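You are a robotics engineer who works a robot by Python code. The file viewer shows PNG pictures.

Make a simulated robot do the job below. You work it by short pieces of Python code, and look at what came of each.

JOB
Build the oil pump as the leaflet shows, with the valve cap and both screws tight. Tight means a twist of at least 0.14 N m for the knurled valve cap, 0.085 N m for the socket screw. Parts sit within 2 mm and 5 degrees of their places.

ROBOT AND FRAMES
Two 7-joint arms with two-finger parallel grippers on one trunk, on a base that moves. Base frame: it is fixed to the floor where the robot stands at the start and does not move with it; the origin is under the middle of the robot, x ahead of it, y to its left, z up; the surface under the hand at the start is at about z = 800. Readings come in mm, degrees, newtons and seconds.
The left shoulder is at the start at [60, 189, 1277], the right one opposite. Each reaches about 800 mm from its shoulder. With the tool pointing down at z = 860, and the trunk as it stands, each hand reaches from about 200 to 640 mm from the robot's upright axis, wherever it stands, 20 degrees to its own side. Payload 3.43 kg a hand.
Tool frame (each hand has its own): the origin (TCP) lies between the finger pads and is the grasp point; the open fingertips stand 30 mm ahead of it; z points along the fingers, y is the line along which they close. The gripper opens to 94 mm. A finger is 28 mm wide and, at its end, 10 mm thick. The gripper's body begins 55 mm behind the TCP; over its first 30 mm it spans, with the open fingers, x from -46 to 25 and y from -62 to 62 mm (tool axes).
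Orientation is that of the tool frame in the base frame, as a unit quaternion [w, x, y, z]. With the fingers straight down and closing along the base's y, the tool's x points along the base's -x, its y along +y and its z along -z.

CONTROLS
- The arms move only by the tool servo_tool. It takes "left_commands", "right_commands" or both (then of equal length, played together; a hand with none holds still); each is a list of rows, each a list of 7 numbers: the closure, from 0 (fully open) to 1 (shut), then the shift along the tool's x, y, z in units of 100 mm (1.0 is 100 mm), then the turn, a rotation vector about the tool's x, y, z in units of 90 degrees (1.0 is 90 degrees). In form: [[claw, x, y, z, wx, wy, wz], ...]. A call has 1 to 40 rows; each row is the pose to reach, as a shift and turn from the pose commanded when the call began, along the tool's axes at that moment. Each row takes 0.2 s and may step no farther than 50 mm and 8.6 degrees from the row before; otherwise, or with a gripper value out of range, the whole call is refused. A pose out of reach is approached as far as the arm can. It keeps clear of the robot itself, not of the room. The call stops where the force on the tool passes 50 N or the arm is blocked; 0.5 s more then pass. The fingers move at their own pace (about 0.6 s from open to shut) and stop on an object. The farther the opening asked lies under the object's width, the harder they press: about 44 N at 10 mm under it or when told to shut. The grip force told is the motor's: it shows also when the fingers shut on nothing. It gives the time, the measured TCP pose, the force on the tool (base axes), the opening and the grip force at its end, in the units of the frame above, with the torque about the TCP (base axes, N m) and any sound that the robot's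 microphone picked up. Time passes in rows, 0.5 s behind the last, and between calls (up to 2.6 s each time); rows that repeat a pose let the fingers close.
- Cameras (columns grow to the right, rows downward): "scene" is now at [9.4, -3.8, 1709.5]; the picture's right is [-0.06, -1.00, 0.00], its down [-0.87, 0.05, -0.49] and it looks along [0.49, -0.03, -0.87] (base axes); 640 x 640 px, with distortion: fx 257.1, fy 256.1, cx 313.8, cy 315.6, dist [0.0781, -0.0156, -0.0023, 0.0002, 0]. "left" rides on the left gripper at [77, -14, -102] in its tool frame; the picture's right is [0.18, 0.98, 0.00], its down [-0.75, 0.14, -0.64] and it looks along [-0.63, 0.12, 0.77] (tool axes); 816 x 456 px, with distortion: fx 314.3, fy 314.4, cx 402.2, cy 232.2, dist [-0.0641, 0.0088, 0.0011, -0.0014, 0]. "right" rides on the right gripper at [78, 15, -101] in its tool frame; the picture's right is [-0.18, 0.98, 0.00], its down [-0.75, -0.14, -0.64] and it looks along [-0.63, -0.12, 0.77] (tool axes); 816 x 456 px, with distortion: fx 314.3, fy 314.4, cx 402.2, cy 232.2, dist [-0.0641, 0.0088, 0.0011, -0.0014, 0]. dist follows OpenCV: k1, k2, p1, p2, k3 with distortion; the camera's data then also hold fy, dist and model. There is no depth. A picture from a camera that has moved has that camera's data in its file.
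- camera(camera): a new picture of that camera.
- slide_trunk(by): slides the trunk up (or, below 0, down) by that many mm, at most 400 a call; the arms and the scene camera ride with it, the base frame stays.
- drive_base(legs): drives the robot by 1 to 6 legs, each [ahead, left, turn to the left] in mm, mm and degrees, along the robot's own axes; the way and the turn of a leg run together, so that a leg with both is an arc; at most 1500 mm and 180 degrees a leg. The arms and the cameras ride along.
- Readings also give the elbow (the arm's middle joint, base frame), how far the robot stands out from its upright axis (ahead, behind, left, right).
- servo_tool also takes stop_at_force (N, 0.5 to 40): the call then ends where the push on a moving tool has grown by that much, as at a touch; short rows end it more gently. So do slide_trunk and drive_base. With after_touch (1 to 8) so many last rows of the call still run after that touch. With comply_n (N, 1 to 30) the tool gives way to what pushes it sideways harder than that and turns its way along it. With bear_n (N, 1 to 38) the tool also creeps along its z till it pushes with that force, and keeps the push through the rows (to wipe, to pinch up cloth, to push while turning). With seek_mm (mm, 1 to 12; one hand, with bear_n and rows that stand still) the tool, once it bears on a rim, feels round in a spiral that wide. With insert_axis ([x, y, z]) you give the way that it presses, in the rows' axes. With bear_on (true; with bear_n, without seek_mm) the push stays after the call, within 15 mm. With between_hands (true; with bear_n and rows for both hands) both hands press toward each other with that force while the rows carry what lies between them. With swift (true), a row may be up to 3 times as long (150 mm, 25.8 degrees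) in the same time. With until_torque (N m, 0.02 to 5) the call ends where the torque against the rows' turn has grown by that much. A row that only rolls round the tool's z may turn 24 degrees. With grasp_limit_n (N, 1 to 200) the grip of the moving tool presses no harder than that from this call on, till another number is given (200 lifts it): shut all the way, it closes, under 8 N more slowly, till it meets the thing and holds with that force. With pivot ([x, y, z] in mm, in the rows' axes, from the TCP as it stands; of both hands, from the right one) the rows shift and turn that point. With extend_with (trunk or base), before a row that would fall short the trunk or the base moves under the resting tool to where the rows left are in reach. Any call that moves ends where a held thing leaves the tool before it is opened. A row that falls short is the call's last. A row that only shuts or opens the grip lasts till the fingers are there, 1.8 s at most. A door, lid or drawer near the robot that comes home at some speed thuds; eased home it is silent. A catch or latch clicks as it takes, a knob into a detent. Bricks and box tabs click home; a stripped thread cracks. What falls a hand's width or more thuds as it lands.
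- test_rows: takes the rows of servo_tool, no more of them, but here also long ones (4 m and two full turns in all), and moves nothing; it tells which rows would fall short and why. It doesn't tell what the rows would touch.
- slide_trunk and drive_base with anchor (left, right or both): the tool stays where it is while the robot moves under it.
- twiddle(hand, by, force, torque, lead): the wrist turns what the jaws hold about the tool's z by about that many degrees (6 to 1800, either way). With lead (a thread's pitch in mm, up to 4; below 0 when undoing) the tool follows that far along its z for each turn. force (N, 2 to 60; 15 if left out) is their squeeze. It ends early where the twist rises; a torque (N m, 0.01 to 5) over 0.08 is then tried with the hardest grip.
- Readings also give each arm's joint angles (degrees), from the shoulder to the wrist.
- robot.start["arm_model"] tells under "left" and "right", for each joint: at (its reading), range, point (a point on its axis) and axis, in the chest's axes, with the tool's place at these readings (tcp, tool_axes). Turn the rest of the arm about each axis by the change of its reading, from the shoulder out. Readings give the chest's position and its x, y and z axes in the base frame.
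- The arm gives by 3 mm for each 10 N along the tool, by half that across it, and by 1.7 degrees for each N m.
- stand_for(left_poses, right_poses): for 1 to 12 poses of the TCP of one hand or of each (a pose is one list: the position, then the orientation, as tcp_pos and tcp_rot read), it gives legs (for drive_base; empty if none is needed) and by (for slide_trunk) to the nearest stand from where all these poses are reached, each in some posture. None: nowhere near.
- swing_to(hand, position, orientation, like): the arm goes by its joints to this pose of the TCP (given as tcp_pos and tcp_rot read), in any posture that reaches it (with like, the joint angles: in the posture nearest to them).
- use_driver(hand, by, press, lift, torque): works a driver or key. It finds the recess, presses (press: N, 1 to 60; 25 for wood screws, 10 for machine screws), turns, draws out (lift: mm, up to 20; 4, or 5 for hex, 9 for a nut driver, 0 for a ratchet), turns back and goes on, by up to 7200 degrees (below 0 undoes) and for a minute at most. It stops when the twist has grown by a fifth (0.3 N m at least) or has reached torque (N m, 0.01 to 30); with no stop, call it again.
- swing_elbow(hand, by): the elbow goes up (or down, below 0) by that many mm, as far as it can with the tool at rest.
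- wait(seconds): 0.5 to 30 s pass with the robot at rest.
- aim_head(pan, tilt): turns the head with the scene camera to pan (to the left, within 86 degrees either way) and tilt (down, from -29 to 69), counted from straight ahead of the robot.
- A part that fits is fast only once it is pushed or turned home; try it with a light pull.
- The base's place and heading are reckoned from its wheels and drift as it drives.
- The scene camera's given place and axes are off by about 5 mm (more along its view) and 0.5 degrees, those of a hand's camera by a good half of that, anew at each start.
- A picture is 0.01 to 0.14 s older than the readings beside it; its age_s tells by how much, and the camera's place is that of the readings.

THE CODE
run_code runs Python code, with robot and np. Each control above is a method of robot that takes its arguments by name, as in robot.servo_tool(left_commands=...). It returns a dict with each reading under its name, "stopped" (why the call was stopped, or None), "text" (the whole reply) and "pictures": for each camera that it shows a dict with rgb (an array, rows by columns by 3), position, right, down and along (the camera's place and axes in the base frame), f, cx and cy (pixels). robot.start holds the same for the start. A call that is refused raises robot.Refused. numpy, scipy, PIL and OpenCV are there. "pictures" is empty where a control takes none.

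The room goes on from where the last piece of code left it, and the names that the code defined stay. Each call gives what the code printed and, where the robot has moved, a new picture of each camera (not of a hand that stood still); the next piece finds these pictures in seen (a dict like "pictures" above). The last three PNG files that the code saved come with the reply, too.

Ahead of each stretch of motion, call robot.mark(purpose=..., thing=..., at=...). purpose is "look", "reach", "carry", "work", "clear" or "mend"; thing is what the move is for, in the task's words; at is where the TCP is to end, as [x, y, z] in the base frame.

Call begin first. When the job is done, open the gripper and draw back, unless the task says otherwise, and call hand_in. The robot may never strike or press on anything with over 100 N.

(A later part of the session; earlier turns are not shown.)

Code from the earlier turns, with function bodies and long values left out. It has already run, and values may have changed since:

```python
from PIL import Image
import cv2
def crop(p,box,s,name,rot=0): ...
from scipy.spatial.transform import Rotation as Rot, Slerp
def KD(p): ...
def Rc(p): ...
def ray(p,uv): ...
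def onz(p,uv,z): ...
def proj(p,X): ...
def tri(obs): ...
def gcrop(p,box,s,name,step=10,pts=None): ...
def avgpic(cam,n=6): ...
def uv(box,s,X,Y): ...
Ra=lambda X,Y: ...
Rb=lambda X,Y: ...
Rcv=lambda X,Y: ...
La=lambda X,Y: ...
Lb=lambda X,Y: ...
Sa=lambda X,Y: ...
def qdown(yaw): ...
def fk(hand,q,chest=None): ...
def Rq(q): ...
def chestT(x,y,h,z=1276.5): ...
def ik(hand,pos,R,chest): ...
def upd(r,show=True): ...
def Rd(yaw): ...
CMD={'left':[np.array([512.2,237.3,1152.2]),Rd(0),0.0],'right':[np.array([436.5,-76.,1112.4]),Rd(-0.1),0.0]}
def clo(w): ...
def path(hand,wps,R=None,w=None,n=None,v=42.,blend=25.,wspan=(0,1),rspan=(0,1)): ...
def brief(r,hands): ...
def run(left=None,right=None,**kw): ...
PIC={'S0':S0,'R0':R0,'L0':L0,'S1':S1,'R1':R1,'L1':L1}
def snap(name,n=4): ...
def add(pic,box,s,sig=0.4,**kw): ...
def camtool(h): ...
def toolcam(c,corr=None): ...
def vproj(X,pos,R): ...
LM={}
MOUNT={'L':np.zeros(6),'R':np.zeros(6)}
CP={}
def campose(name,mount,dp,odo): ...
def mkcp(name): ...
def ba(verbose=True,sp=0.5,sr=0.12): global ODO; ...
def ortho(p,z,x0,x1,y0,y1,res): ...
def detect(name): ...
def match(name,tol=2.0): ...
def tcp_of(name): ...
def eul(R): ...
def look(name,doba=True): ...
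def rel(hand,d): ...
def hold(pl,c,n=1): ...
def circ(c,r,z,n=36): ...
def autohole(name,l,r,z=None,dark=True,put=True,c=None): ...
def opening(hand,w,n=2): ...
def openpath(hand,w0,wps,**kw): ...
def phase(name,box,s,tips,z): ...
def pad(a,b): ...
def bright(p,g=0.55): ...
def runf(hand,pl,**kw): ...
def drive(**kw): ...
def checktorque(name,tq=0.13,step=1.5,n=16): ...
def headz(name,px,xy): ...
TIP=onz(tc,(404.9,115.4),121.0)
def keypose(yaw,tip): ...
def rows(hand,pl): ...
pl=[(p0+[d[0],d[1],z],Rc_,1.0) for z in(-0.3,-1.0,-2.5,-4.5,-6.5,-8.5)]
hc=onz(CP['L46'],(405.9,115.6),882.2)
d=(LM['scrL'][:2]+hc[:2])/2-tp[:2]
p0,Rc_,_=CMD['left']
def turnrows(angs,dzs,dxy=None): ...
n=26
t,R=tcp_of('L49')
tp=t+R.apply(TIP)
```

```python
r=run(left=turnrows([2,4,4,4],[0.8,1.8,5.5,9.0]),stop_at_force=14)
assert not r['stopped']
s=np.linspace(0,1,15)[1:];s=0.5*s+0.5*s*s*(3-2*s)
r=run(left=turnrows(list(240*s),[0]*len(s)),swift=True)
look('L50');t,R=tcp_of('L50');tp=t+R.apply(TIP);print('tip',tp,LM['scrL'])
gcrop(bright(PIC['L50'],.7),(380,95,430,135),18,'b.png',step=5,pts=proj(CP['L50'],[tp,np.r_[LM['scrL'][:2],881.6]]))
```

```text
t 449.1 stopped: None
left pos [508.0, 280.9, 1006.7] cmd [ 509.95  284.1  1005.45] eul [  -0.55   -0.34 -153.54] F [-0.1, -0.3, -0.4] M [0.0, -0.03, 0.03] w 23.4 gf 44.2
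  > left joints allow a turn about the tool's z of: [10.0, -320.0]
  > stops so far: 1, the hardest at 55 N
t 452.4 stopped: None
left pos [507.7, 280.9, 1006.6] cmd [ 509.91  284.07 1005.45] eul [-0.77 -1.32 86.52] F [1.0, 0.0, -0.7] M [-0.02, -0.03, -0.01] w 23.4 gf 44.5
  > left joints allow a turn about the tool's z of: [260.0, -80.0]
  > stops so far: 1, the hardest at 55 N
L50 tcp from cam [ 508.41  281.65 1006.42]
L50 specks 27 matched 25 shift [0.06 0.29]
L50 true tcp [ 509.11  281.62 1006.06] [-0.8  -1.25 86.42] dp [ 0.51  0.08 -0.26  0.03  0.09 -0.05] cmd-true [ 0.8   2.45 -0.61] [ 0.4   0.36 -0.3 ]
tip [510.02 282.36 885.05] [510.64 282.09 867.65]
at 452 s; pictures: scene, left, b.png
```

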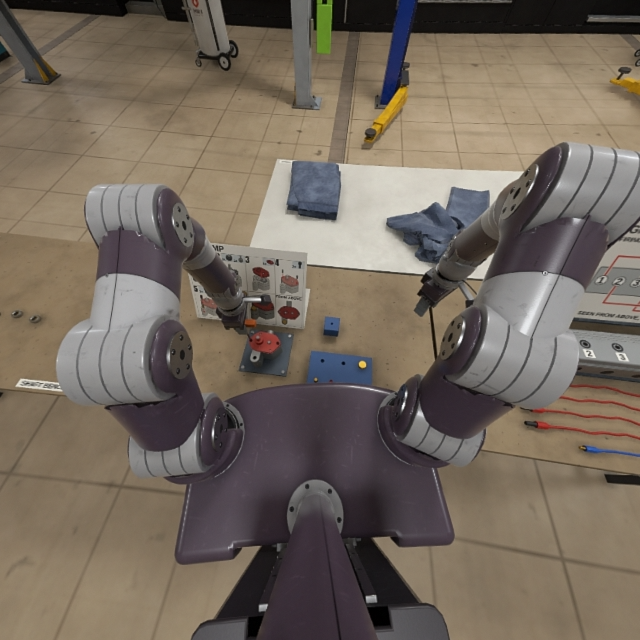

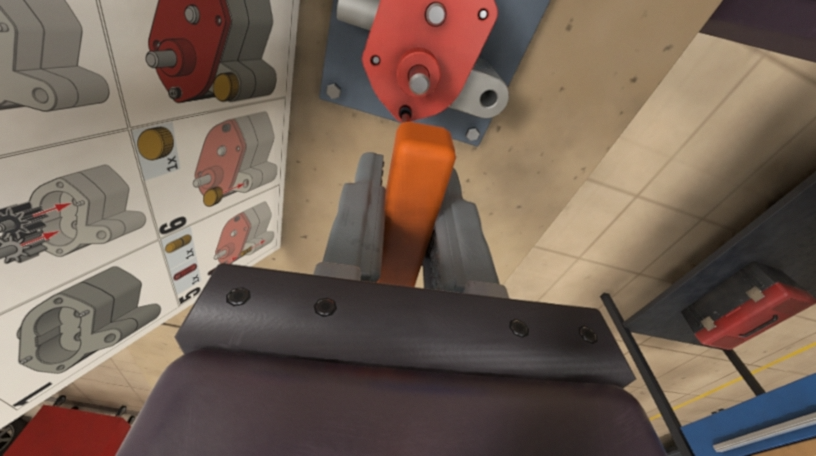

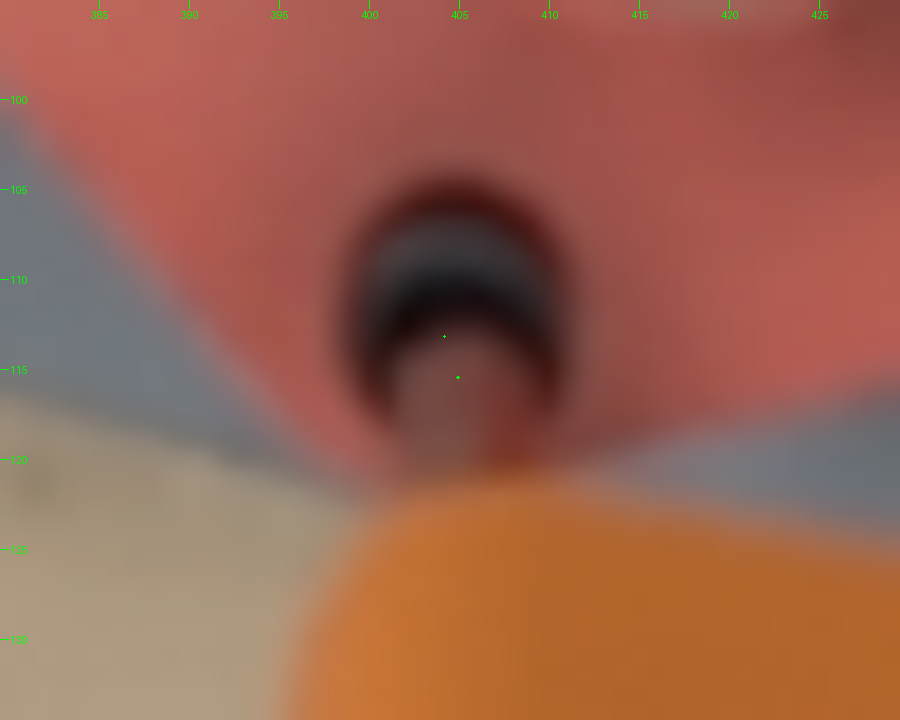

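```python
tc=toolcam('L',MOUNT['L']);TIP=onz(tc,(405.6,116.3),121.0);tp=t+R.apply(TIP);hc=onz(CP['L50'],(404.5,113.1),881.6);HC=(LM['scrL'][:2]+hc[:2])/2
d=HC-tp[:2]+[-0.3,-0.1];print(TIP,tp,hc,d)
p0,Rc_,_=CMD['left']
r=run(left=[(p0+[d[0],d[1],-1.5],Rc_,1.0),(p0+[d[0],d[1],-3.0],Rc_,1.0)])
look('L51');t,R=tcp_of('L51');tp=t+R.apply(TIP);print('tip',tp,HC)
gcrop(bright(PIC['L51'],.7),(380,95,430,135),18,'a.png',step=5,pts=proj(CP['L51'],[tp,np.r_[LM['scrL'][:2],881.6]]))
d=HC-tp[:2]
if np.linalg.norm(d)<0.9:
    angs=[0,0,0,-2,-5]+[-5-6.7*i for i in range(1,36)];dz=[-0.5,-2.5,-4.5,-5.8,-6.6]+[-7.0-0.7*i/35 for i in range(1,36)]
    r=run(left=turnrows(angs,dz,[d*0.8]*40),until_torque=0.15)
    look('L52');t,R=tcp_of('L52');tp=t+R.apply(TIP);print('tip',tp,LM['scrL'])
    gcrop(bright(PIC['L52'],.7),(380,95,430,135),18,'b.png',step=5,pts=proj(CP['L52'],[tp,np.r_[LM['scrL'][:2],881.3]]))
```

```text
[  1.34   1.4  121.  ] [509.49 282.91 885.05] [510.44 281.99 881.6 ] [ 0.76 -0.97]
t 453.2 stopped: None
left pos [508.2, 278.9, 1002.6] cmd [ 510.67  283.1  1002.45] eul [-0.77 -1.32 86.36] F [0.2, 0.0, -0.9] M [-0.03, -0.02, 0.0] w 23.4 gf 43.8
  > left joints allow a turn about the tool's z of: [260.0, -80.0]
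  > stops so far: 1, the hardest at 55 N
L51 tcp from cam [ 509.23  281.88 1003.52]
L51 specks 28 matched 26 shift [ 0.64 -0.79]
L51 true tcp [ 509.69  281.05 1002.98] [-0.87 -1.15 86.39] dp [ 0.34 -0.51 -0.28 -0.02 -0.02 -0.03] cmd-true [ 0.98  2.05 -0.53] [ 0.48  0.26 -0.28]
tip [510.2  282.11 881.97] [510.54 282.04]
t 456.6 stopped: stopped in row 15 (left hand): the torque grew by the amount asked; the commanded pose is now the measured one
left pos [509.6, 279.8, 996.6] cmd [509.49 280.8  998.98] eul [-0.15 -1.26 24.38] F [-0.1, 0.0, -1.3] M [-0.07, -0.01, -0.03] w 23.4 gf 44.3
  > left joints allow a turn about the tool's z of: [200.0, -140.0]
  > stops so far: 1, the hardest at 55 N
  > stopped in row 15 (left hand): the torque grew by the amount asked; the commanded pose is now the measured one
L52 tcp from cam [509.49 280.8  998.98]
L52 specks 37 matched 35 shift [-0.06 -1.18]
L52 true tcp [509.38 280.76 998.39] [-0.23 -1.22 24.38] dp [-0.11  0.09 -0.52 -0.1  -0.01 -0.  ] cmd-true [0.11 0.04 0.58] [ 0.07 -0.03 -0.01]
tip [510.13 282.11 877.39] [510.62 282.11 867.67]
at 457 s; pictures: scene, left, a.png, b.png
```

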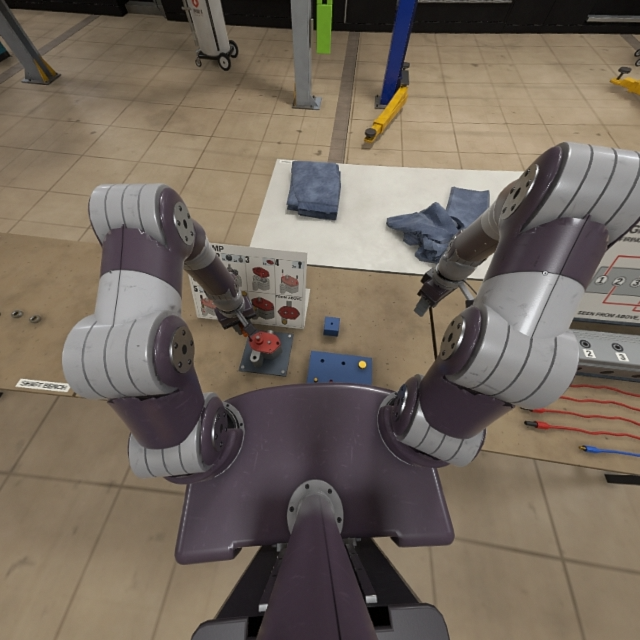

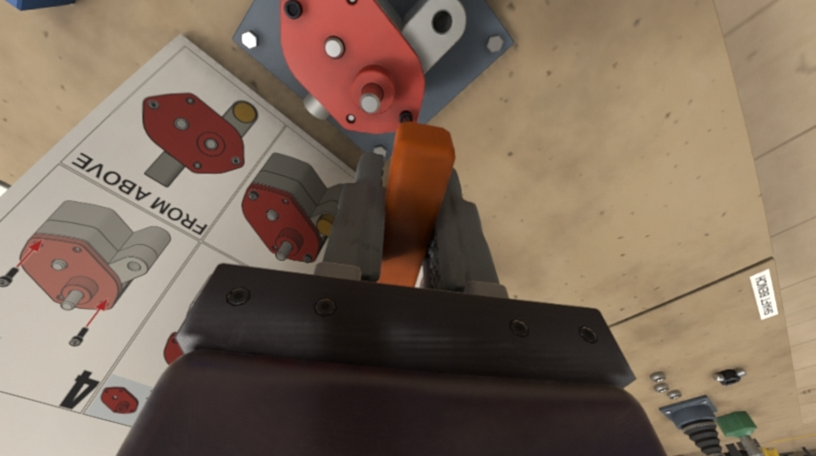

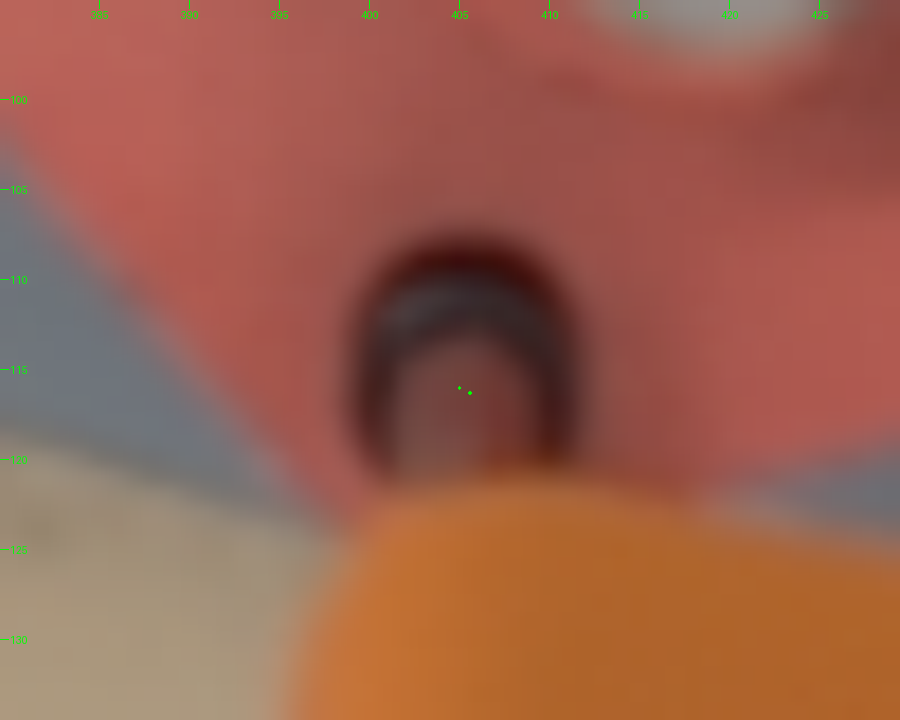

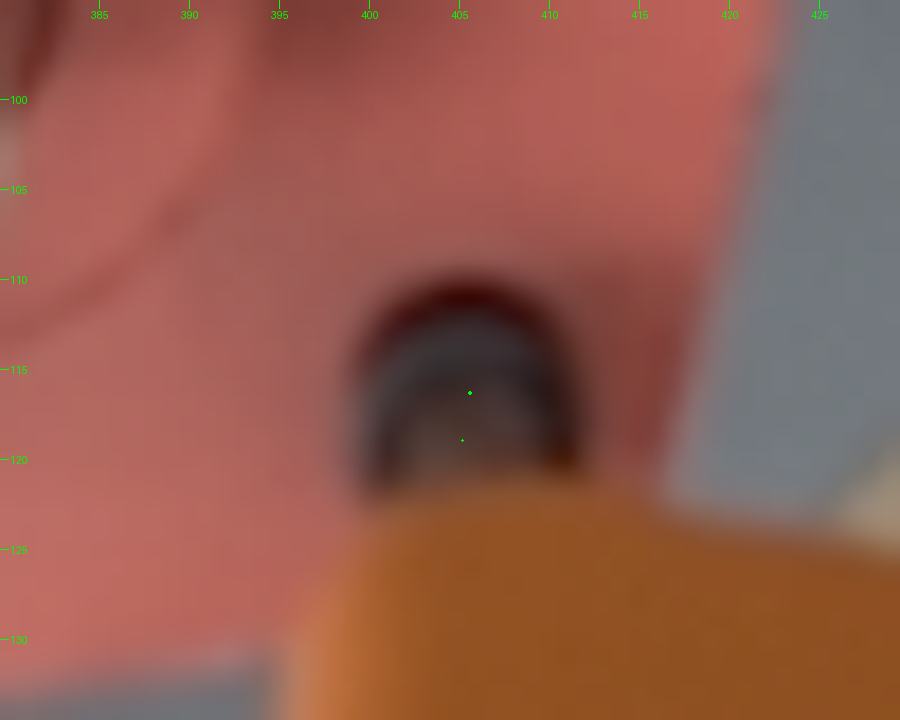

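```python
t,R=tcp_of('L52');CMD['left']=[t.copy(),R,1.0]
n=20
r=run(left=turnrows([-1.5*i for i in range(1,n+1)],[-min(1.8,0.9*i) for i in range(1,n+1)]),until_torque=0.16)
```

```text
t 457.9 stopped: stopped in row 5 (left hand): the torque grew by the amount asked; the commanded pose is now the measured one
left pos [509.5, 281.1, 996.9] cmd [510.05 281.48 998.43] eul [-0.27 -0.88 19.93] F [0.8, -1.1, -1.1] M [-0.15, -0.03, 0.05] w 23.4 gf 44.6
  > left joints allow a turn about the tool's z of: [190.0, -150.0]
  > stops so far: 1, the hardest at 55 N
  > stopped in row 5 (left hand): the torque grew by the amount asked; the commanded pose is now the measured one
at 458 s; pictures: scene, left
```

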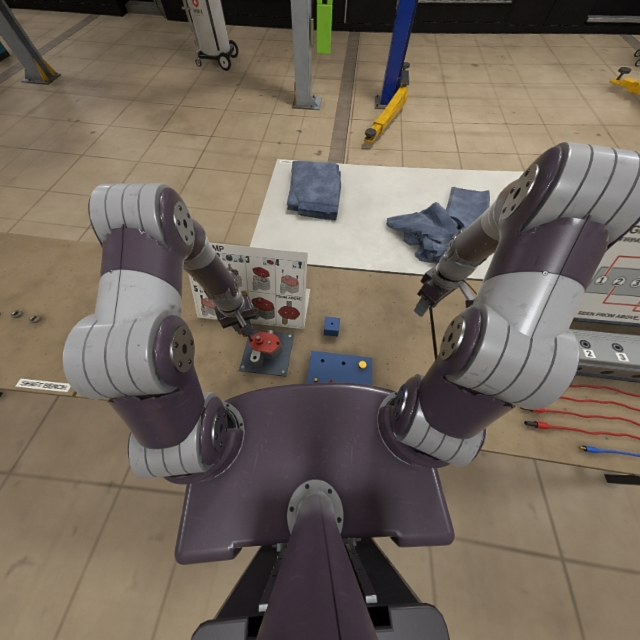

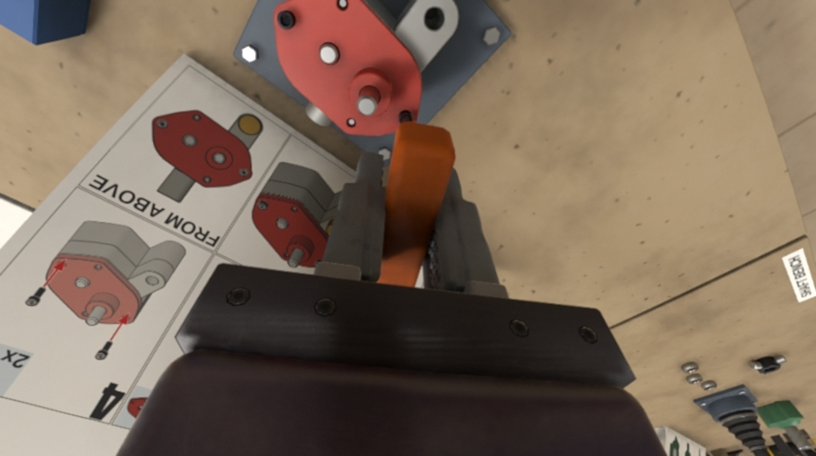

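```python
t,R=look('L53');CMD['left']=[t.copy(),R,1.0]
robot.mark(purpose='carry',thing='T-handle hex key',at=[576,-6,926])
r=run(left=turnrows([2.5,4,4,4],[0,0.6,5,11]),stop_at_force=14)
assert not r['stopped']
g,Rn=keypose(-100,np.r_[LM['keyhole'][:2],858])
p0=CMD['left'][0]
pl=path('left',[[p0[0],p0[1],1066],[535,150,1062],[g[0],g[1],1030],g],R=Rn,blend=20,rspan=(0.04,0.95))
print(len(pl),robot.test_rows(left_commands=rows('left',pl))['text'])
r=run(left=pl)
look('L54');look('R54');t,R=tcp_of('L54');tp=t+R.apply(TIP);print('tip',tp,LM['keyhole'])
gcrop(bright(PIC['L54'],.7),(380,95,430,135),18,'b.png',step=5,pts=proj(CP['L54'],[tp,LM['keyhole']]))
gcrop(PIC['R54'],(525,190,595,260),12,'a.png',step=5,pts=proj(CP['R54'],[tp,LM['keyhole']]))
```

```text
L53 tcp from cam [510.05 281.48 998.43]
L53 specks 43 matched 43 shift [-0.77  0.19]
L53 true tcp [509.9  281.53 998.33] [-0.23 -0.9  19.82] dp [-0.23  0.1  -0.14  0.01  0.03  0.09] cmd-true [ 0.15 -0.05  0.1 ] [-0.04  0.02  0.11]
t 459.1 stopped: None
left pos [510.5, 280.4, 1009.5] cmd [ 509.97  281.52 1009.33] eul [-0.3  -0.87 24.13] F [0.9, 0.6, -0.8] M [-0.03, 0.01, 0.01] w 23.4 gf 43.7
  > left joints allow a turn about the tool's z of: [190.0, -150.0]
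  > stops so far: 1, the hardest at 55 N
26 every row is in reach
t 464.8 stopped: None
left pos [578.6, -8.1, 979.1] cmd [575.88  -6.04 979.02] eul [ -0.85  -0.48 -99.9 ] F [-0.1, 0.2, -0.7] M [-0.03, -0.04, -0.02] w 23.4 gf 43.8
  > left joints allow a turn about the tool's z of: [100.0, -230.0]
  > stops so far: 1, the hardest at 55 N
L54 tcp from cam [576.21  -6.44 979.15]
L54 specks 40 matched 37 shift [ 2.17 -0.87]
L54 true tcp [577.86  -6.74 979.51] [ -0.81  -0.47 -99.84] dp [ 1.5  -0.31  0.36 -0.06 -0.1  -0.03] cmd-true [-1.98  0.7  -0.49] [ 0.14 -0.17 -0.16]
R54 tcp from cam [ 501.02 -251.44 1090.3 ]
R54 specks 76 matched 75 shift [-1.57  1.03]
R54 true tcp [ 500.44 -251.28 1090.37] [ 0.2   0.19 33.31] dp [-0.71  0.51  0.07  0.03  0.1   0.02] cmd-true [-0.44  1.28 -0.37] [-0.2  -0.19 -0.31]
tip [577.63  -6.34 858.5 ] [575.84  -6.03 847.98]
at 465 s; pictures: scene, left, b.png, a.png
```

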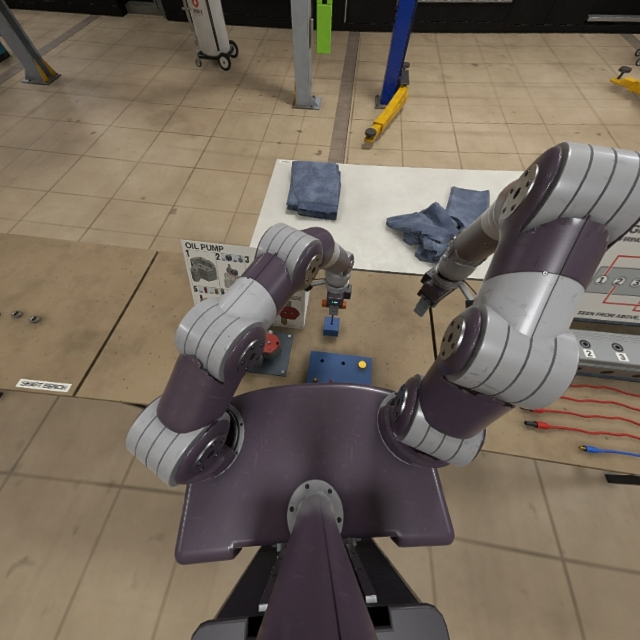

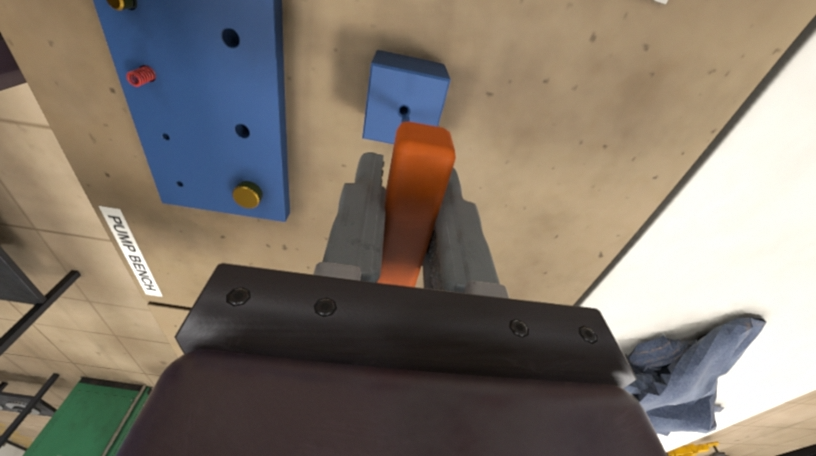

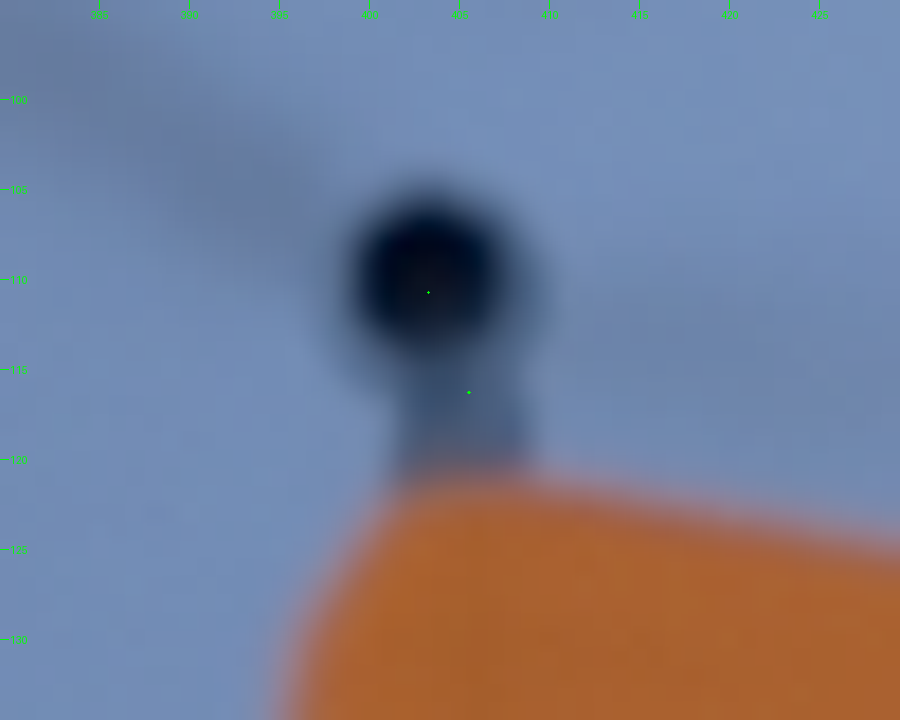

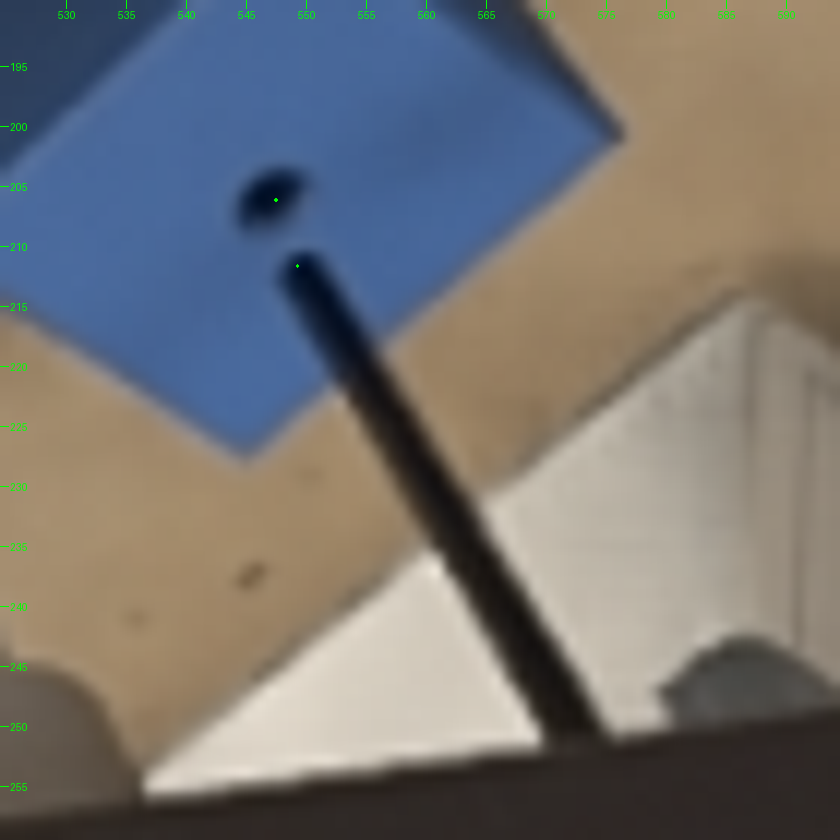

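```python
pl=path('left',[rel('left',[-1.6,0.3,-6]),rel('left',[-1.6,0.3,-54.5])],n=12,blend=2)
r=runf('left',pl,stop_at_force=8)
t,R=look('L55');print(t+R.apply(TIP))
for l in('plunger','spring','cap','valve'):print(l,LM[l])
c=LM['valve'];ims=[]
for n,z in(('L38',875.7),('L42',875.7),('L23',875.7),('R15',875.7)):
    im=ortho(CP[n],z,c[0]-30,c[0]+60,c[1]-50,c[1]+50,0.2)[0].copy()
    for rr in(13,25,30): cv2.circle(im,(250,300),int(rr/0.2),(0,255,0),1)
    ims.append(im)
Image.fromarray(np.vstack([np.hstack(ims[:2]),np.hstack(ims[2:])])).save('a.png')
```

```text
t 467.8 stopped: None
left pos [576.3, -8.5, 923.2] cmd [574.28  -5.74 924.52] eul [ -0.53  -0.45 -99.81] F [0.2, 0.4, -0.2] M [0.01, -0.02, 0.01] w 23.4 gf 43.5
  > left joints allow a turn about the tool's z of: [100.0, -230.0]
  > stops so far: 1, the hardest at 55 N
L55 tcp from cam [575.6   -5.89 924.59]
L55 specks 31 matched 30 shift [ 0.45 -1.34]
L55 true tcp [575.53  -6.26 924.41] [ -0.5   -0.35 -99.84] dp [-0.11 -0.54 -0.05 -0.14 -0.09  0.01] cmd-true [-1.25  0.52  0.11] [-0.17 -0.29 -0.15]
[575.97  -5.73 803.4 ]
plunger [375.06  65.91 828.23]
spring [365.92  14.67 832.39]
cap [ 419.75 -100.16  827.8 ]
valve [450.07 267.66 867.55]
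at 468 s; pictures: scene, left, a.png
```

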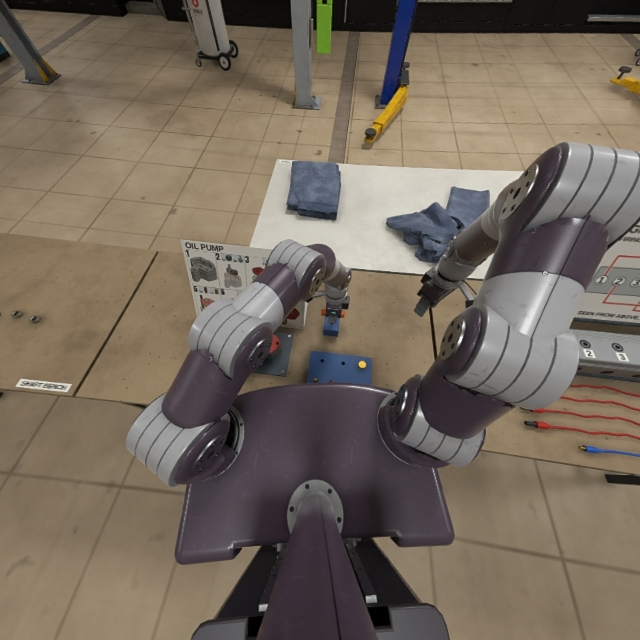

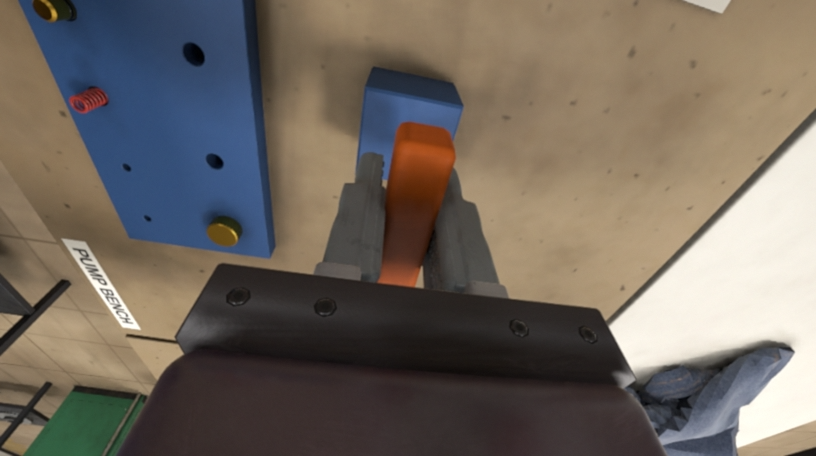

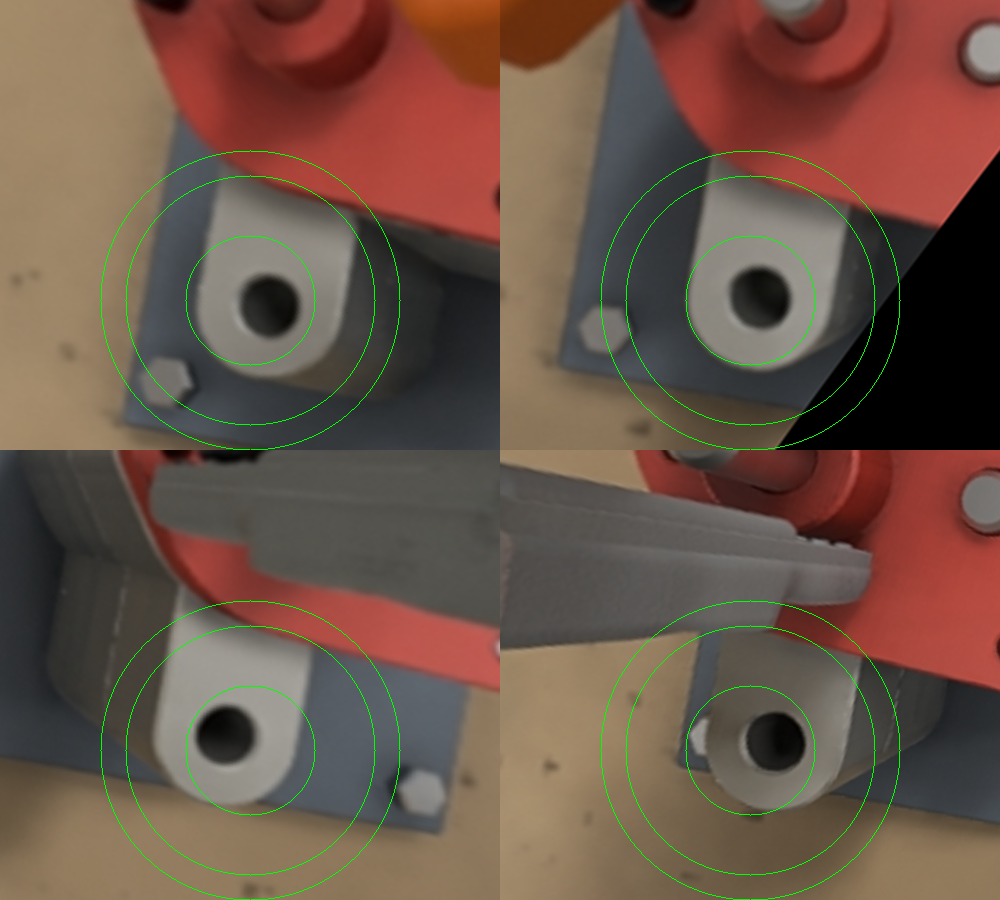

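```python
robot.mark(purpose='clear',thing='T-handle hex key',at=[576,-6,985])
r=run(left=openpath('left',40,[rel('left',[0,0,62])],n=4))
g=np.r_[LM['plunger'][:2],868]+[-1.5,0.9,-0.6]
robot.mark(purpose='reach',thing='brass valve plunger',at=[375,66,850])
r=run(left=path('left',[[500,20,985],[g[0],g[1],930],g],R=Rd(-10),w=26,blend=45,rspan=(0,0.92)))
t,R=look('L56')
gcrop(bright(PIC['L56'],.8),(365,125,450,215),10,'a.png',step=5,pts=proj(CP['L56'],[LM['plunger']]))
```

```text
t 469.6 stopped: None
left pos [575.1, -7.6, 985.1] cmd [574.28  -5.74 986.52] eul [ -0.53  -0.45 -99.81] F [0.1, 0.7, 1.0] M [0.02, -0.03, -0.02] w 40.5 gf 0.0
  > left joints allow a turn about the tool's z of: [100.0, -230.0]
  > stops so far: 1, the hardest at 55 N
t 473.9 stopped: None
left pos [374.5, 65.1, 867.4] cmd [373.56  66.81 867.4 ] eul [ 0.11  0.01 -9.87] F [-0.1, -0.3, -0.9] M [0.01, 0.0, 0.0] w 25.5 gf 0.0
  > left joints allow a turn about the tool's z of: [360.0, -290.0]
  > stops so far: 1, the hardest at 55 N
L56 tcp from cam [373.58  64.   867.51]
L56 specks 45 matched 30 shift [-0.12  0.39]
L56 true tcp [374.16  64.38 867.49] [ 0.09 -0.07 -9.86] dp [ 0.45  0.44 -0.12 -0.01  0.15 -0.06] cmd-true [-0.6   2.43 -0.09] [-0.09  0.07 -0.14]
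at 474 s; pictures: scene, left, a.png
```

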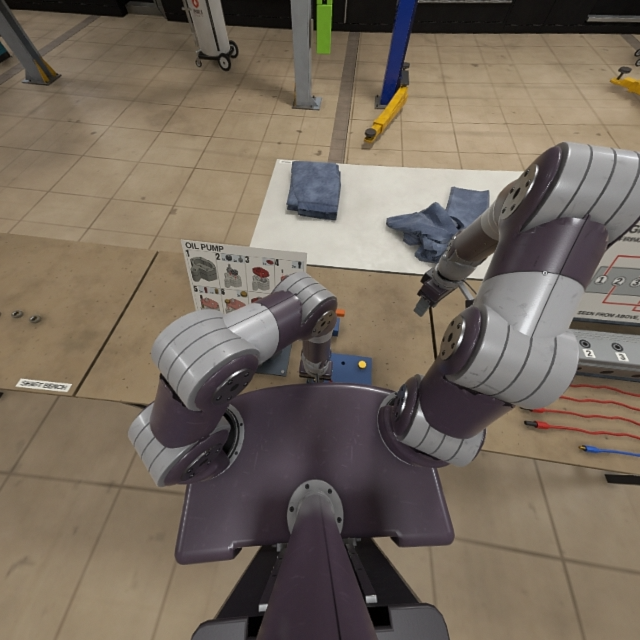

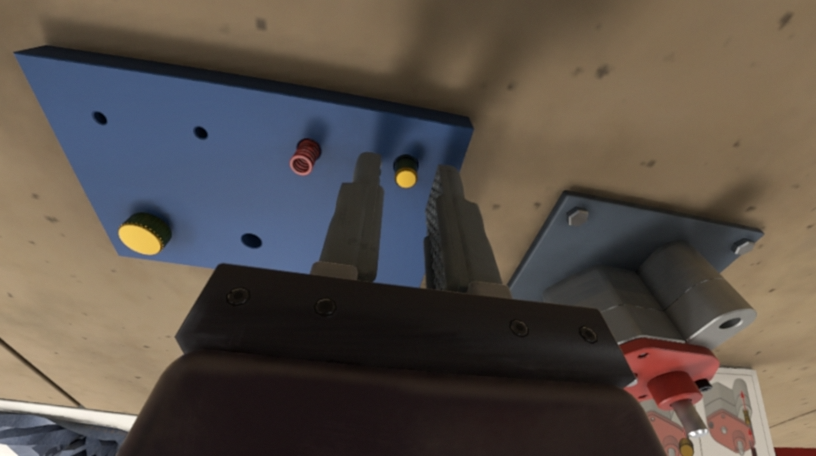

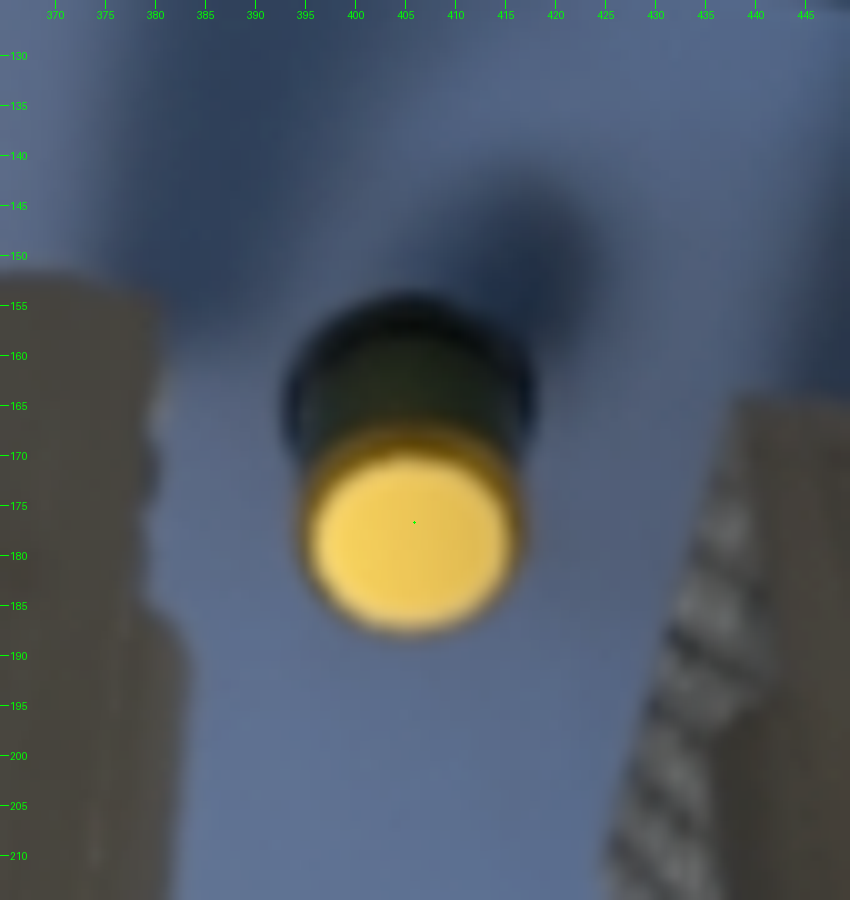

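```python
a=onz(CP['L56'],(405.5,178.8),829.3);b=onz(CP['L56'],(405.5,165.2),815.4);print(a,b)
d=np.r_[(a[:2]+b[:2])/2,849.7]-t
pl=path('left',[rel('left',d)],w=22,n=3);pl=hold(hold(pl,clo(22),1),1.0,1)
r=run(left=pl,grasp_limit_n=22)
t57,R57=look('L57')
assert 10<r['left_grip_width']<13
robot.mark(purpose='carry',thing='brass valve plunger',at=[450,268,900])
p0=CMD['left'][0];g=np.r_[LM['valve'][:2],927]+[-1.3,1.6,0]
r=run(left=path('left',[[p0[0],p0[1],925],[g[0]-8,g[1]-20,958],[g[0],g[1],950],g],blend=30))
t,R=look('L58');look('R58')
pts=[t+R.apply([0,0,z]) for z in(21,30,40,47)]+[LM['valve']]
gcrop(bright(PIC['L57'],.8),(365,125,450,215),10,'a.png',step=5,pts=proj(CP['L57'],[a,b]))
gcrop(bright(PIC['L58'],.8),(365,125,450,215),10,'b.png',step=5,pts=proj(CP['L58'],pts))
gcrop(PIC['R58'],(740,190,810,250),14,'c.png',step=5,pts=proj(CP['R58'],pts))
```

```text
[375.62  65.66 829.3 ] [375.31  65.74 815.4 ]
t 475.4 stopped: None
left pos [376.4, 65.7, 848.3] cmd [374.86  68.12 849.61] eul [ 0.22  0.13 -9.76] F [-1.3, -3.0, 0.7] M [-0.09, 0.02, 0.02] w 10.9 gf 15.0
  > left_mean force: [-0.09, -1.2, 0.4]
  > right_mean force: [-0.18, 0.03, -0.04]
  > left joints allow a turn about the tool's z of: [360.0, -290.0]
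  > stops so far: 1, the hardest at 55 N
L57 tcp from cam [376.29  66.47 850.17]
L57 specks 34 matched 30 shift [ 0.33 -1.  ]
L57 true tcp [376.81  65.5  849.58] [ 0.17  0.16 -9.86] dp [ 0.59 -0.76 -0.54 -0.08  0.   -0.  ] cmd-true [-1.95  2.63  0.03] [-0.17 -0.16 -0.14]
t 478.1 stopped: None
left pos [448.9, 267.8, 926.0] cmd [448.77 269.27 927.  ] eul [-0.1  -0.12 -9.76] F [0.6, 0.0, -0.4] M [0.01, 0.0, 0.02] w 10.4 gf 21.7
  > left joints allow a turn about the tool's z of: [320.0, -340.0]
  > stops so far: 1, the hardest at 55 N
L58 tcp from cam [448.84 267.23 926.64]
L58 specks 52 matched 50 shift [-0.66  0.75]
L58 true tcp [448.64 268.22 926.67] [-0.01 -0.09 -9.85] dp [-0.17  0.94  0.06 -0.04  0.06  0.04] cmd-true [0.13 1.04 0.33] [ 0.01  0.09 -0.15]
R58 tcp from cam [ 498.92 -250.14 1090.2 ]
R58 specks 69 matched 69 shift [1.54 0.3 ]
R58 true tcp [ 499.92 -250.61 1090.66] [ 0.15  0.17 33.31] dp [ 0.78 -0.06  0.44 -0.01 -0.09  0.02] cmd-true [ 0.08  0.61 -0.66] [-0.15 -0.17 -0.31]
at 478 s; pictures: scene, left, a.png, b.png, c.png
```

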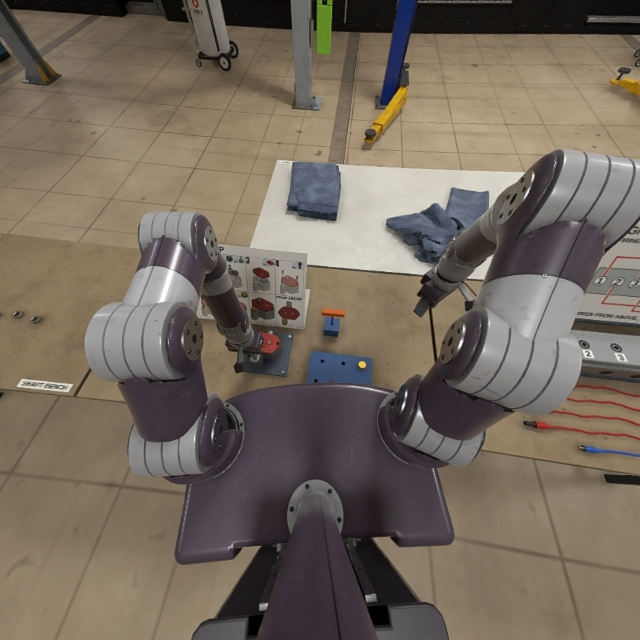

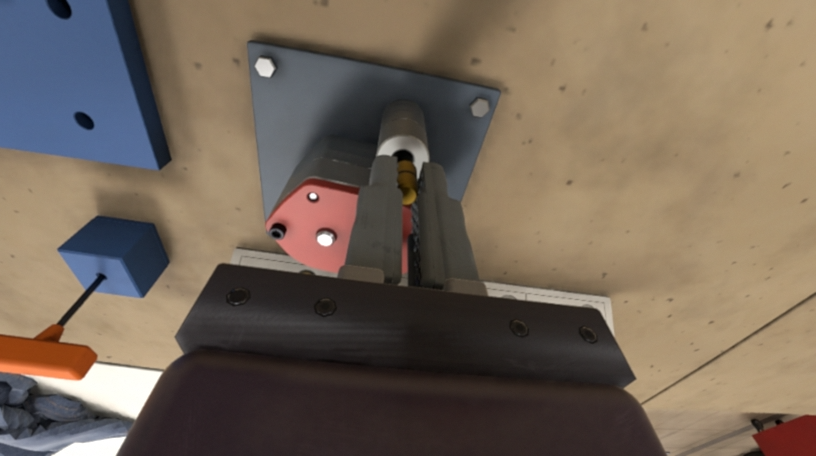

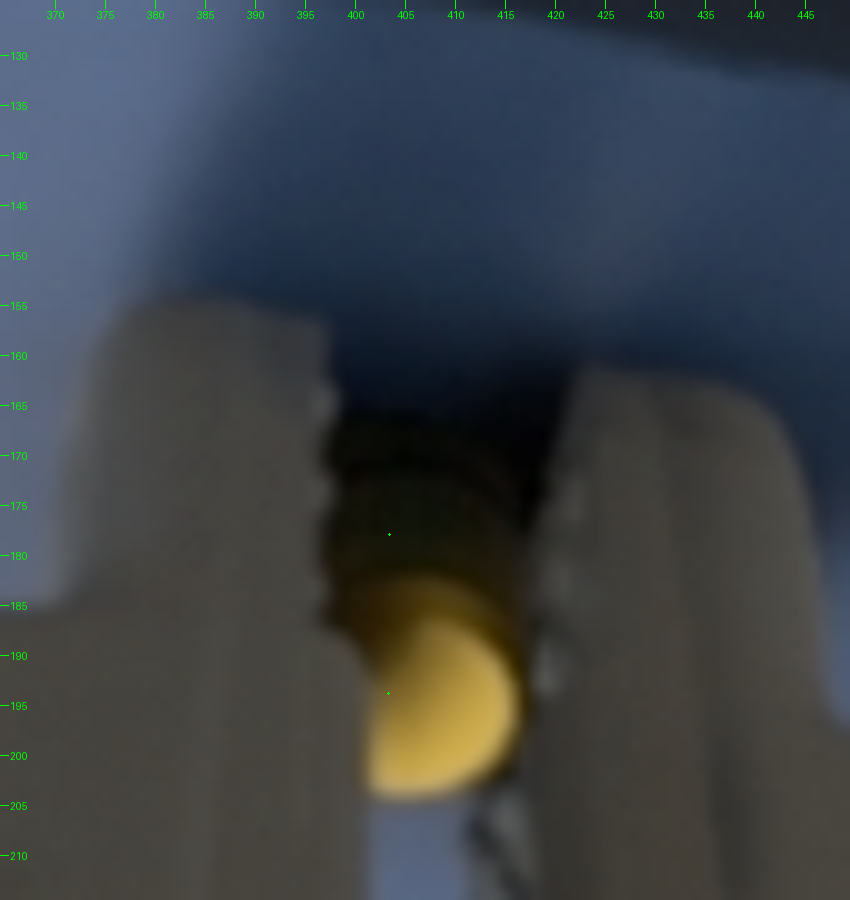

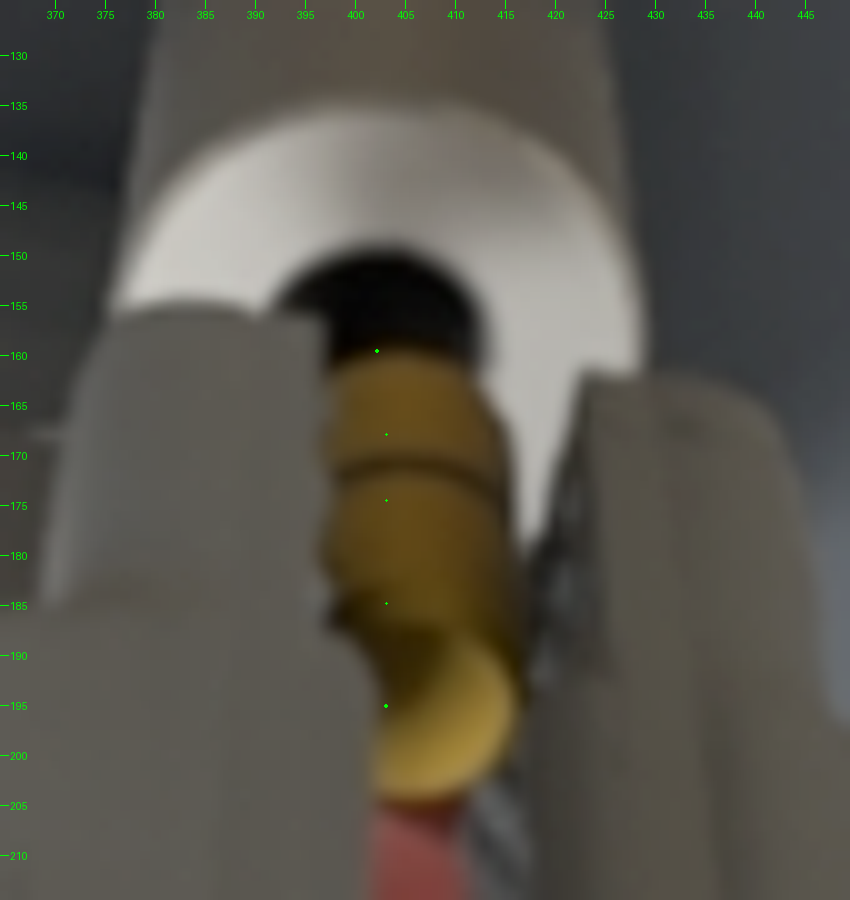

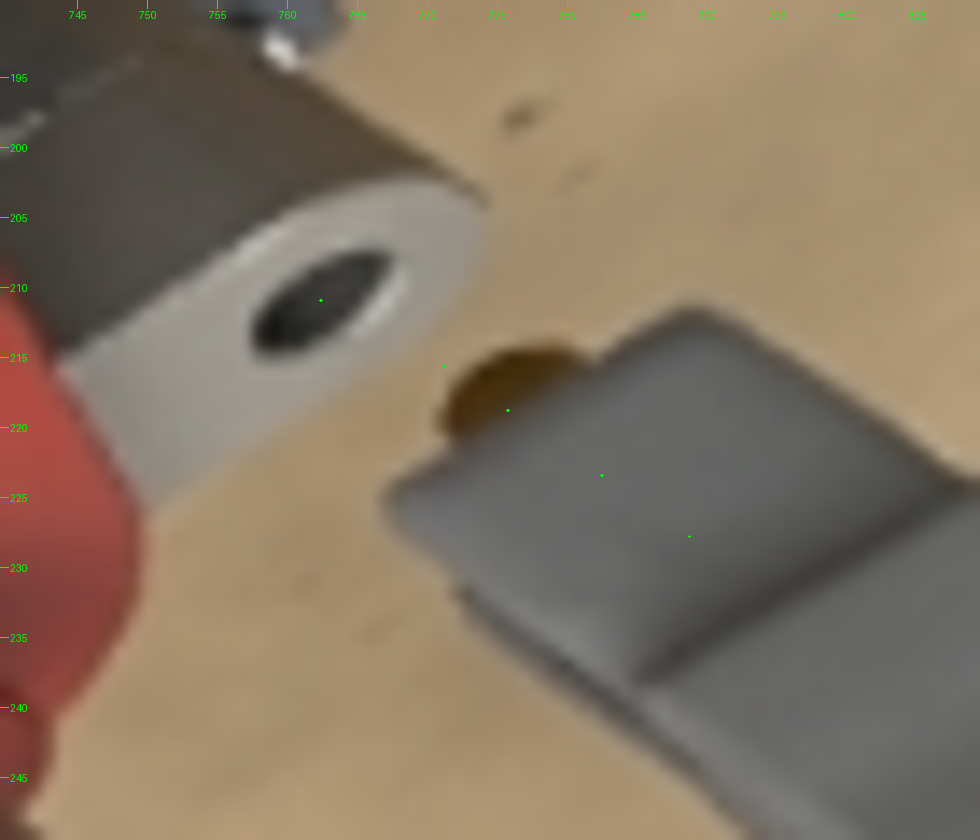

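```python
for l,r_ in(('bolt1',6.2),('bolt3',6.2)): autohole('L58',l,r_)
ba(False);t,R=tcp_of('L58');tc=toolcam('L',MOUNT['L'])
A=onz(tc,(405.6,195.5),20.3);B=onz(tc,(404.7,168.7),42.7);h=onz(CP['L58'],(402.3,159.3),LM['valve'][2]);print(A,B,h,LM['valve'])
ax_=R.apply(B-A);ax_/=np.linalg.norm(ax_);dR=Rot.from_rotvec(np.cross(ax_,[0,0,-1.])*0.9);print(np.degrees(dR.as_rotvec()))
tgt=np.r_[(h[:2]+LM['valve'][:2])/2,870.0];d=tgt-(t+(dR*R).apply(B));print(d)
r=run(left=path('left',[rel('left',d)],R=dR*CMD['left'][1],n=3))
t,R=look('L59');look('R59');print(t+R.apply(B),tgt)
pts=[t+R.apply(A),t+R.apply(B),LM['valve']]
gcrop(bright(PIC['L59'],.8),(365,125,450,215),10,'b.png',step=5,pts=proj(CP['L59'],pts))
gcrop(PIC['R59'],(740,190,810,250),14,'c.png',step=5,pts=proj(CP['R59'],pts))
```

```text
L58 bolt1 centre [414.13 178.25 810.44] r 5.68
L58 bolt3 centre [439.31 320.89 810.46] r 5.95
[ 0.45  1.1  20.3 ] [ 2.02  0.43 42.7 ] [449.84 267.71 867.56] [450.08 267.65 867.56]
[ 0.91 -3.74  0.  ]
[  0.42  -1.98 -13.92]
t 479.0 stopped: None
left pos [448.1, 267.2, 913.6] cmd [449.18 267.29 913.08] eul [ 1.56 -3.43 -9.92] F [0.6, 0.1, 0.3] M [-0.04, 0.02, 0.01] w 10.4 gf 21.9
  > left joints allow a turn about the tool's z of: [160.0, -340.0]
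  > stops so far: 1, the hardest at 55 N
L59 tcp from cam [449.29 267.04 913.41]
L59 specks 48 matched 47 shift [-0.88 -1.17]
L59 true tcp [448.94 266.27 912.84] [ 1.47 -3.45 -9.87] dp [-0.36 -0.67 -0.58 -0.04 -0.02  0.05] cmd-true [0.25 1.02 0.24] [ 0.07 -0.07 -0.18]
R59 tcp from cam [ 499.22 -250.2  1089.94]
R59 specks 66 matched 66 shift [1.42 0.22]
R59 true tcp [ 500.28 -250.67 1090.46] [ 0.17  0.19 33.3 ] dp [ 0.7  -0.11  0.38 -0.01 -0.09  0.02] cmd-true [-0.28  0.67 -0.46] [-0.17 -0.19 -0.3 ]
[449.74 267.68 870.12] [449.96 267.68 870.  ]
at 479 s; pictures: scene, left, b.png, c.png
```

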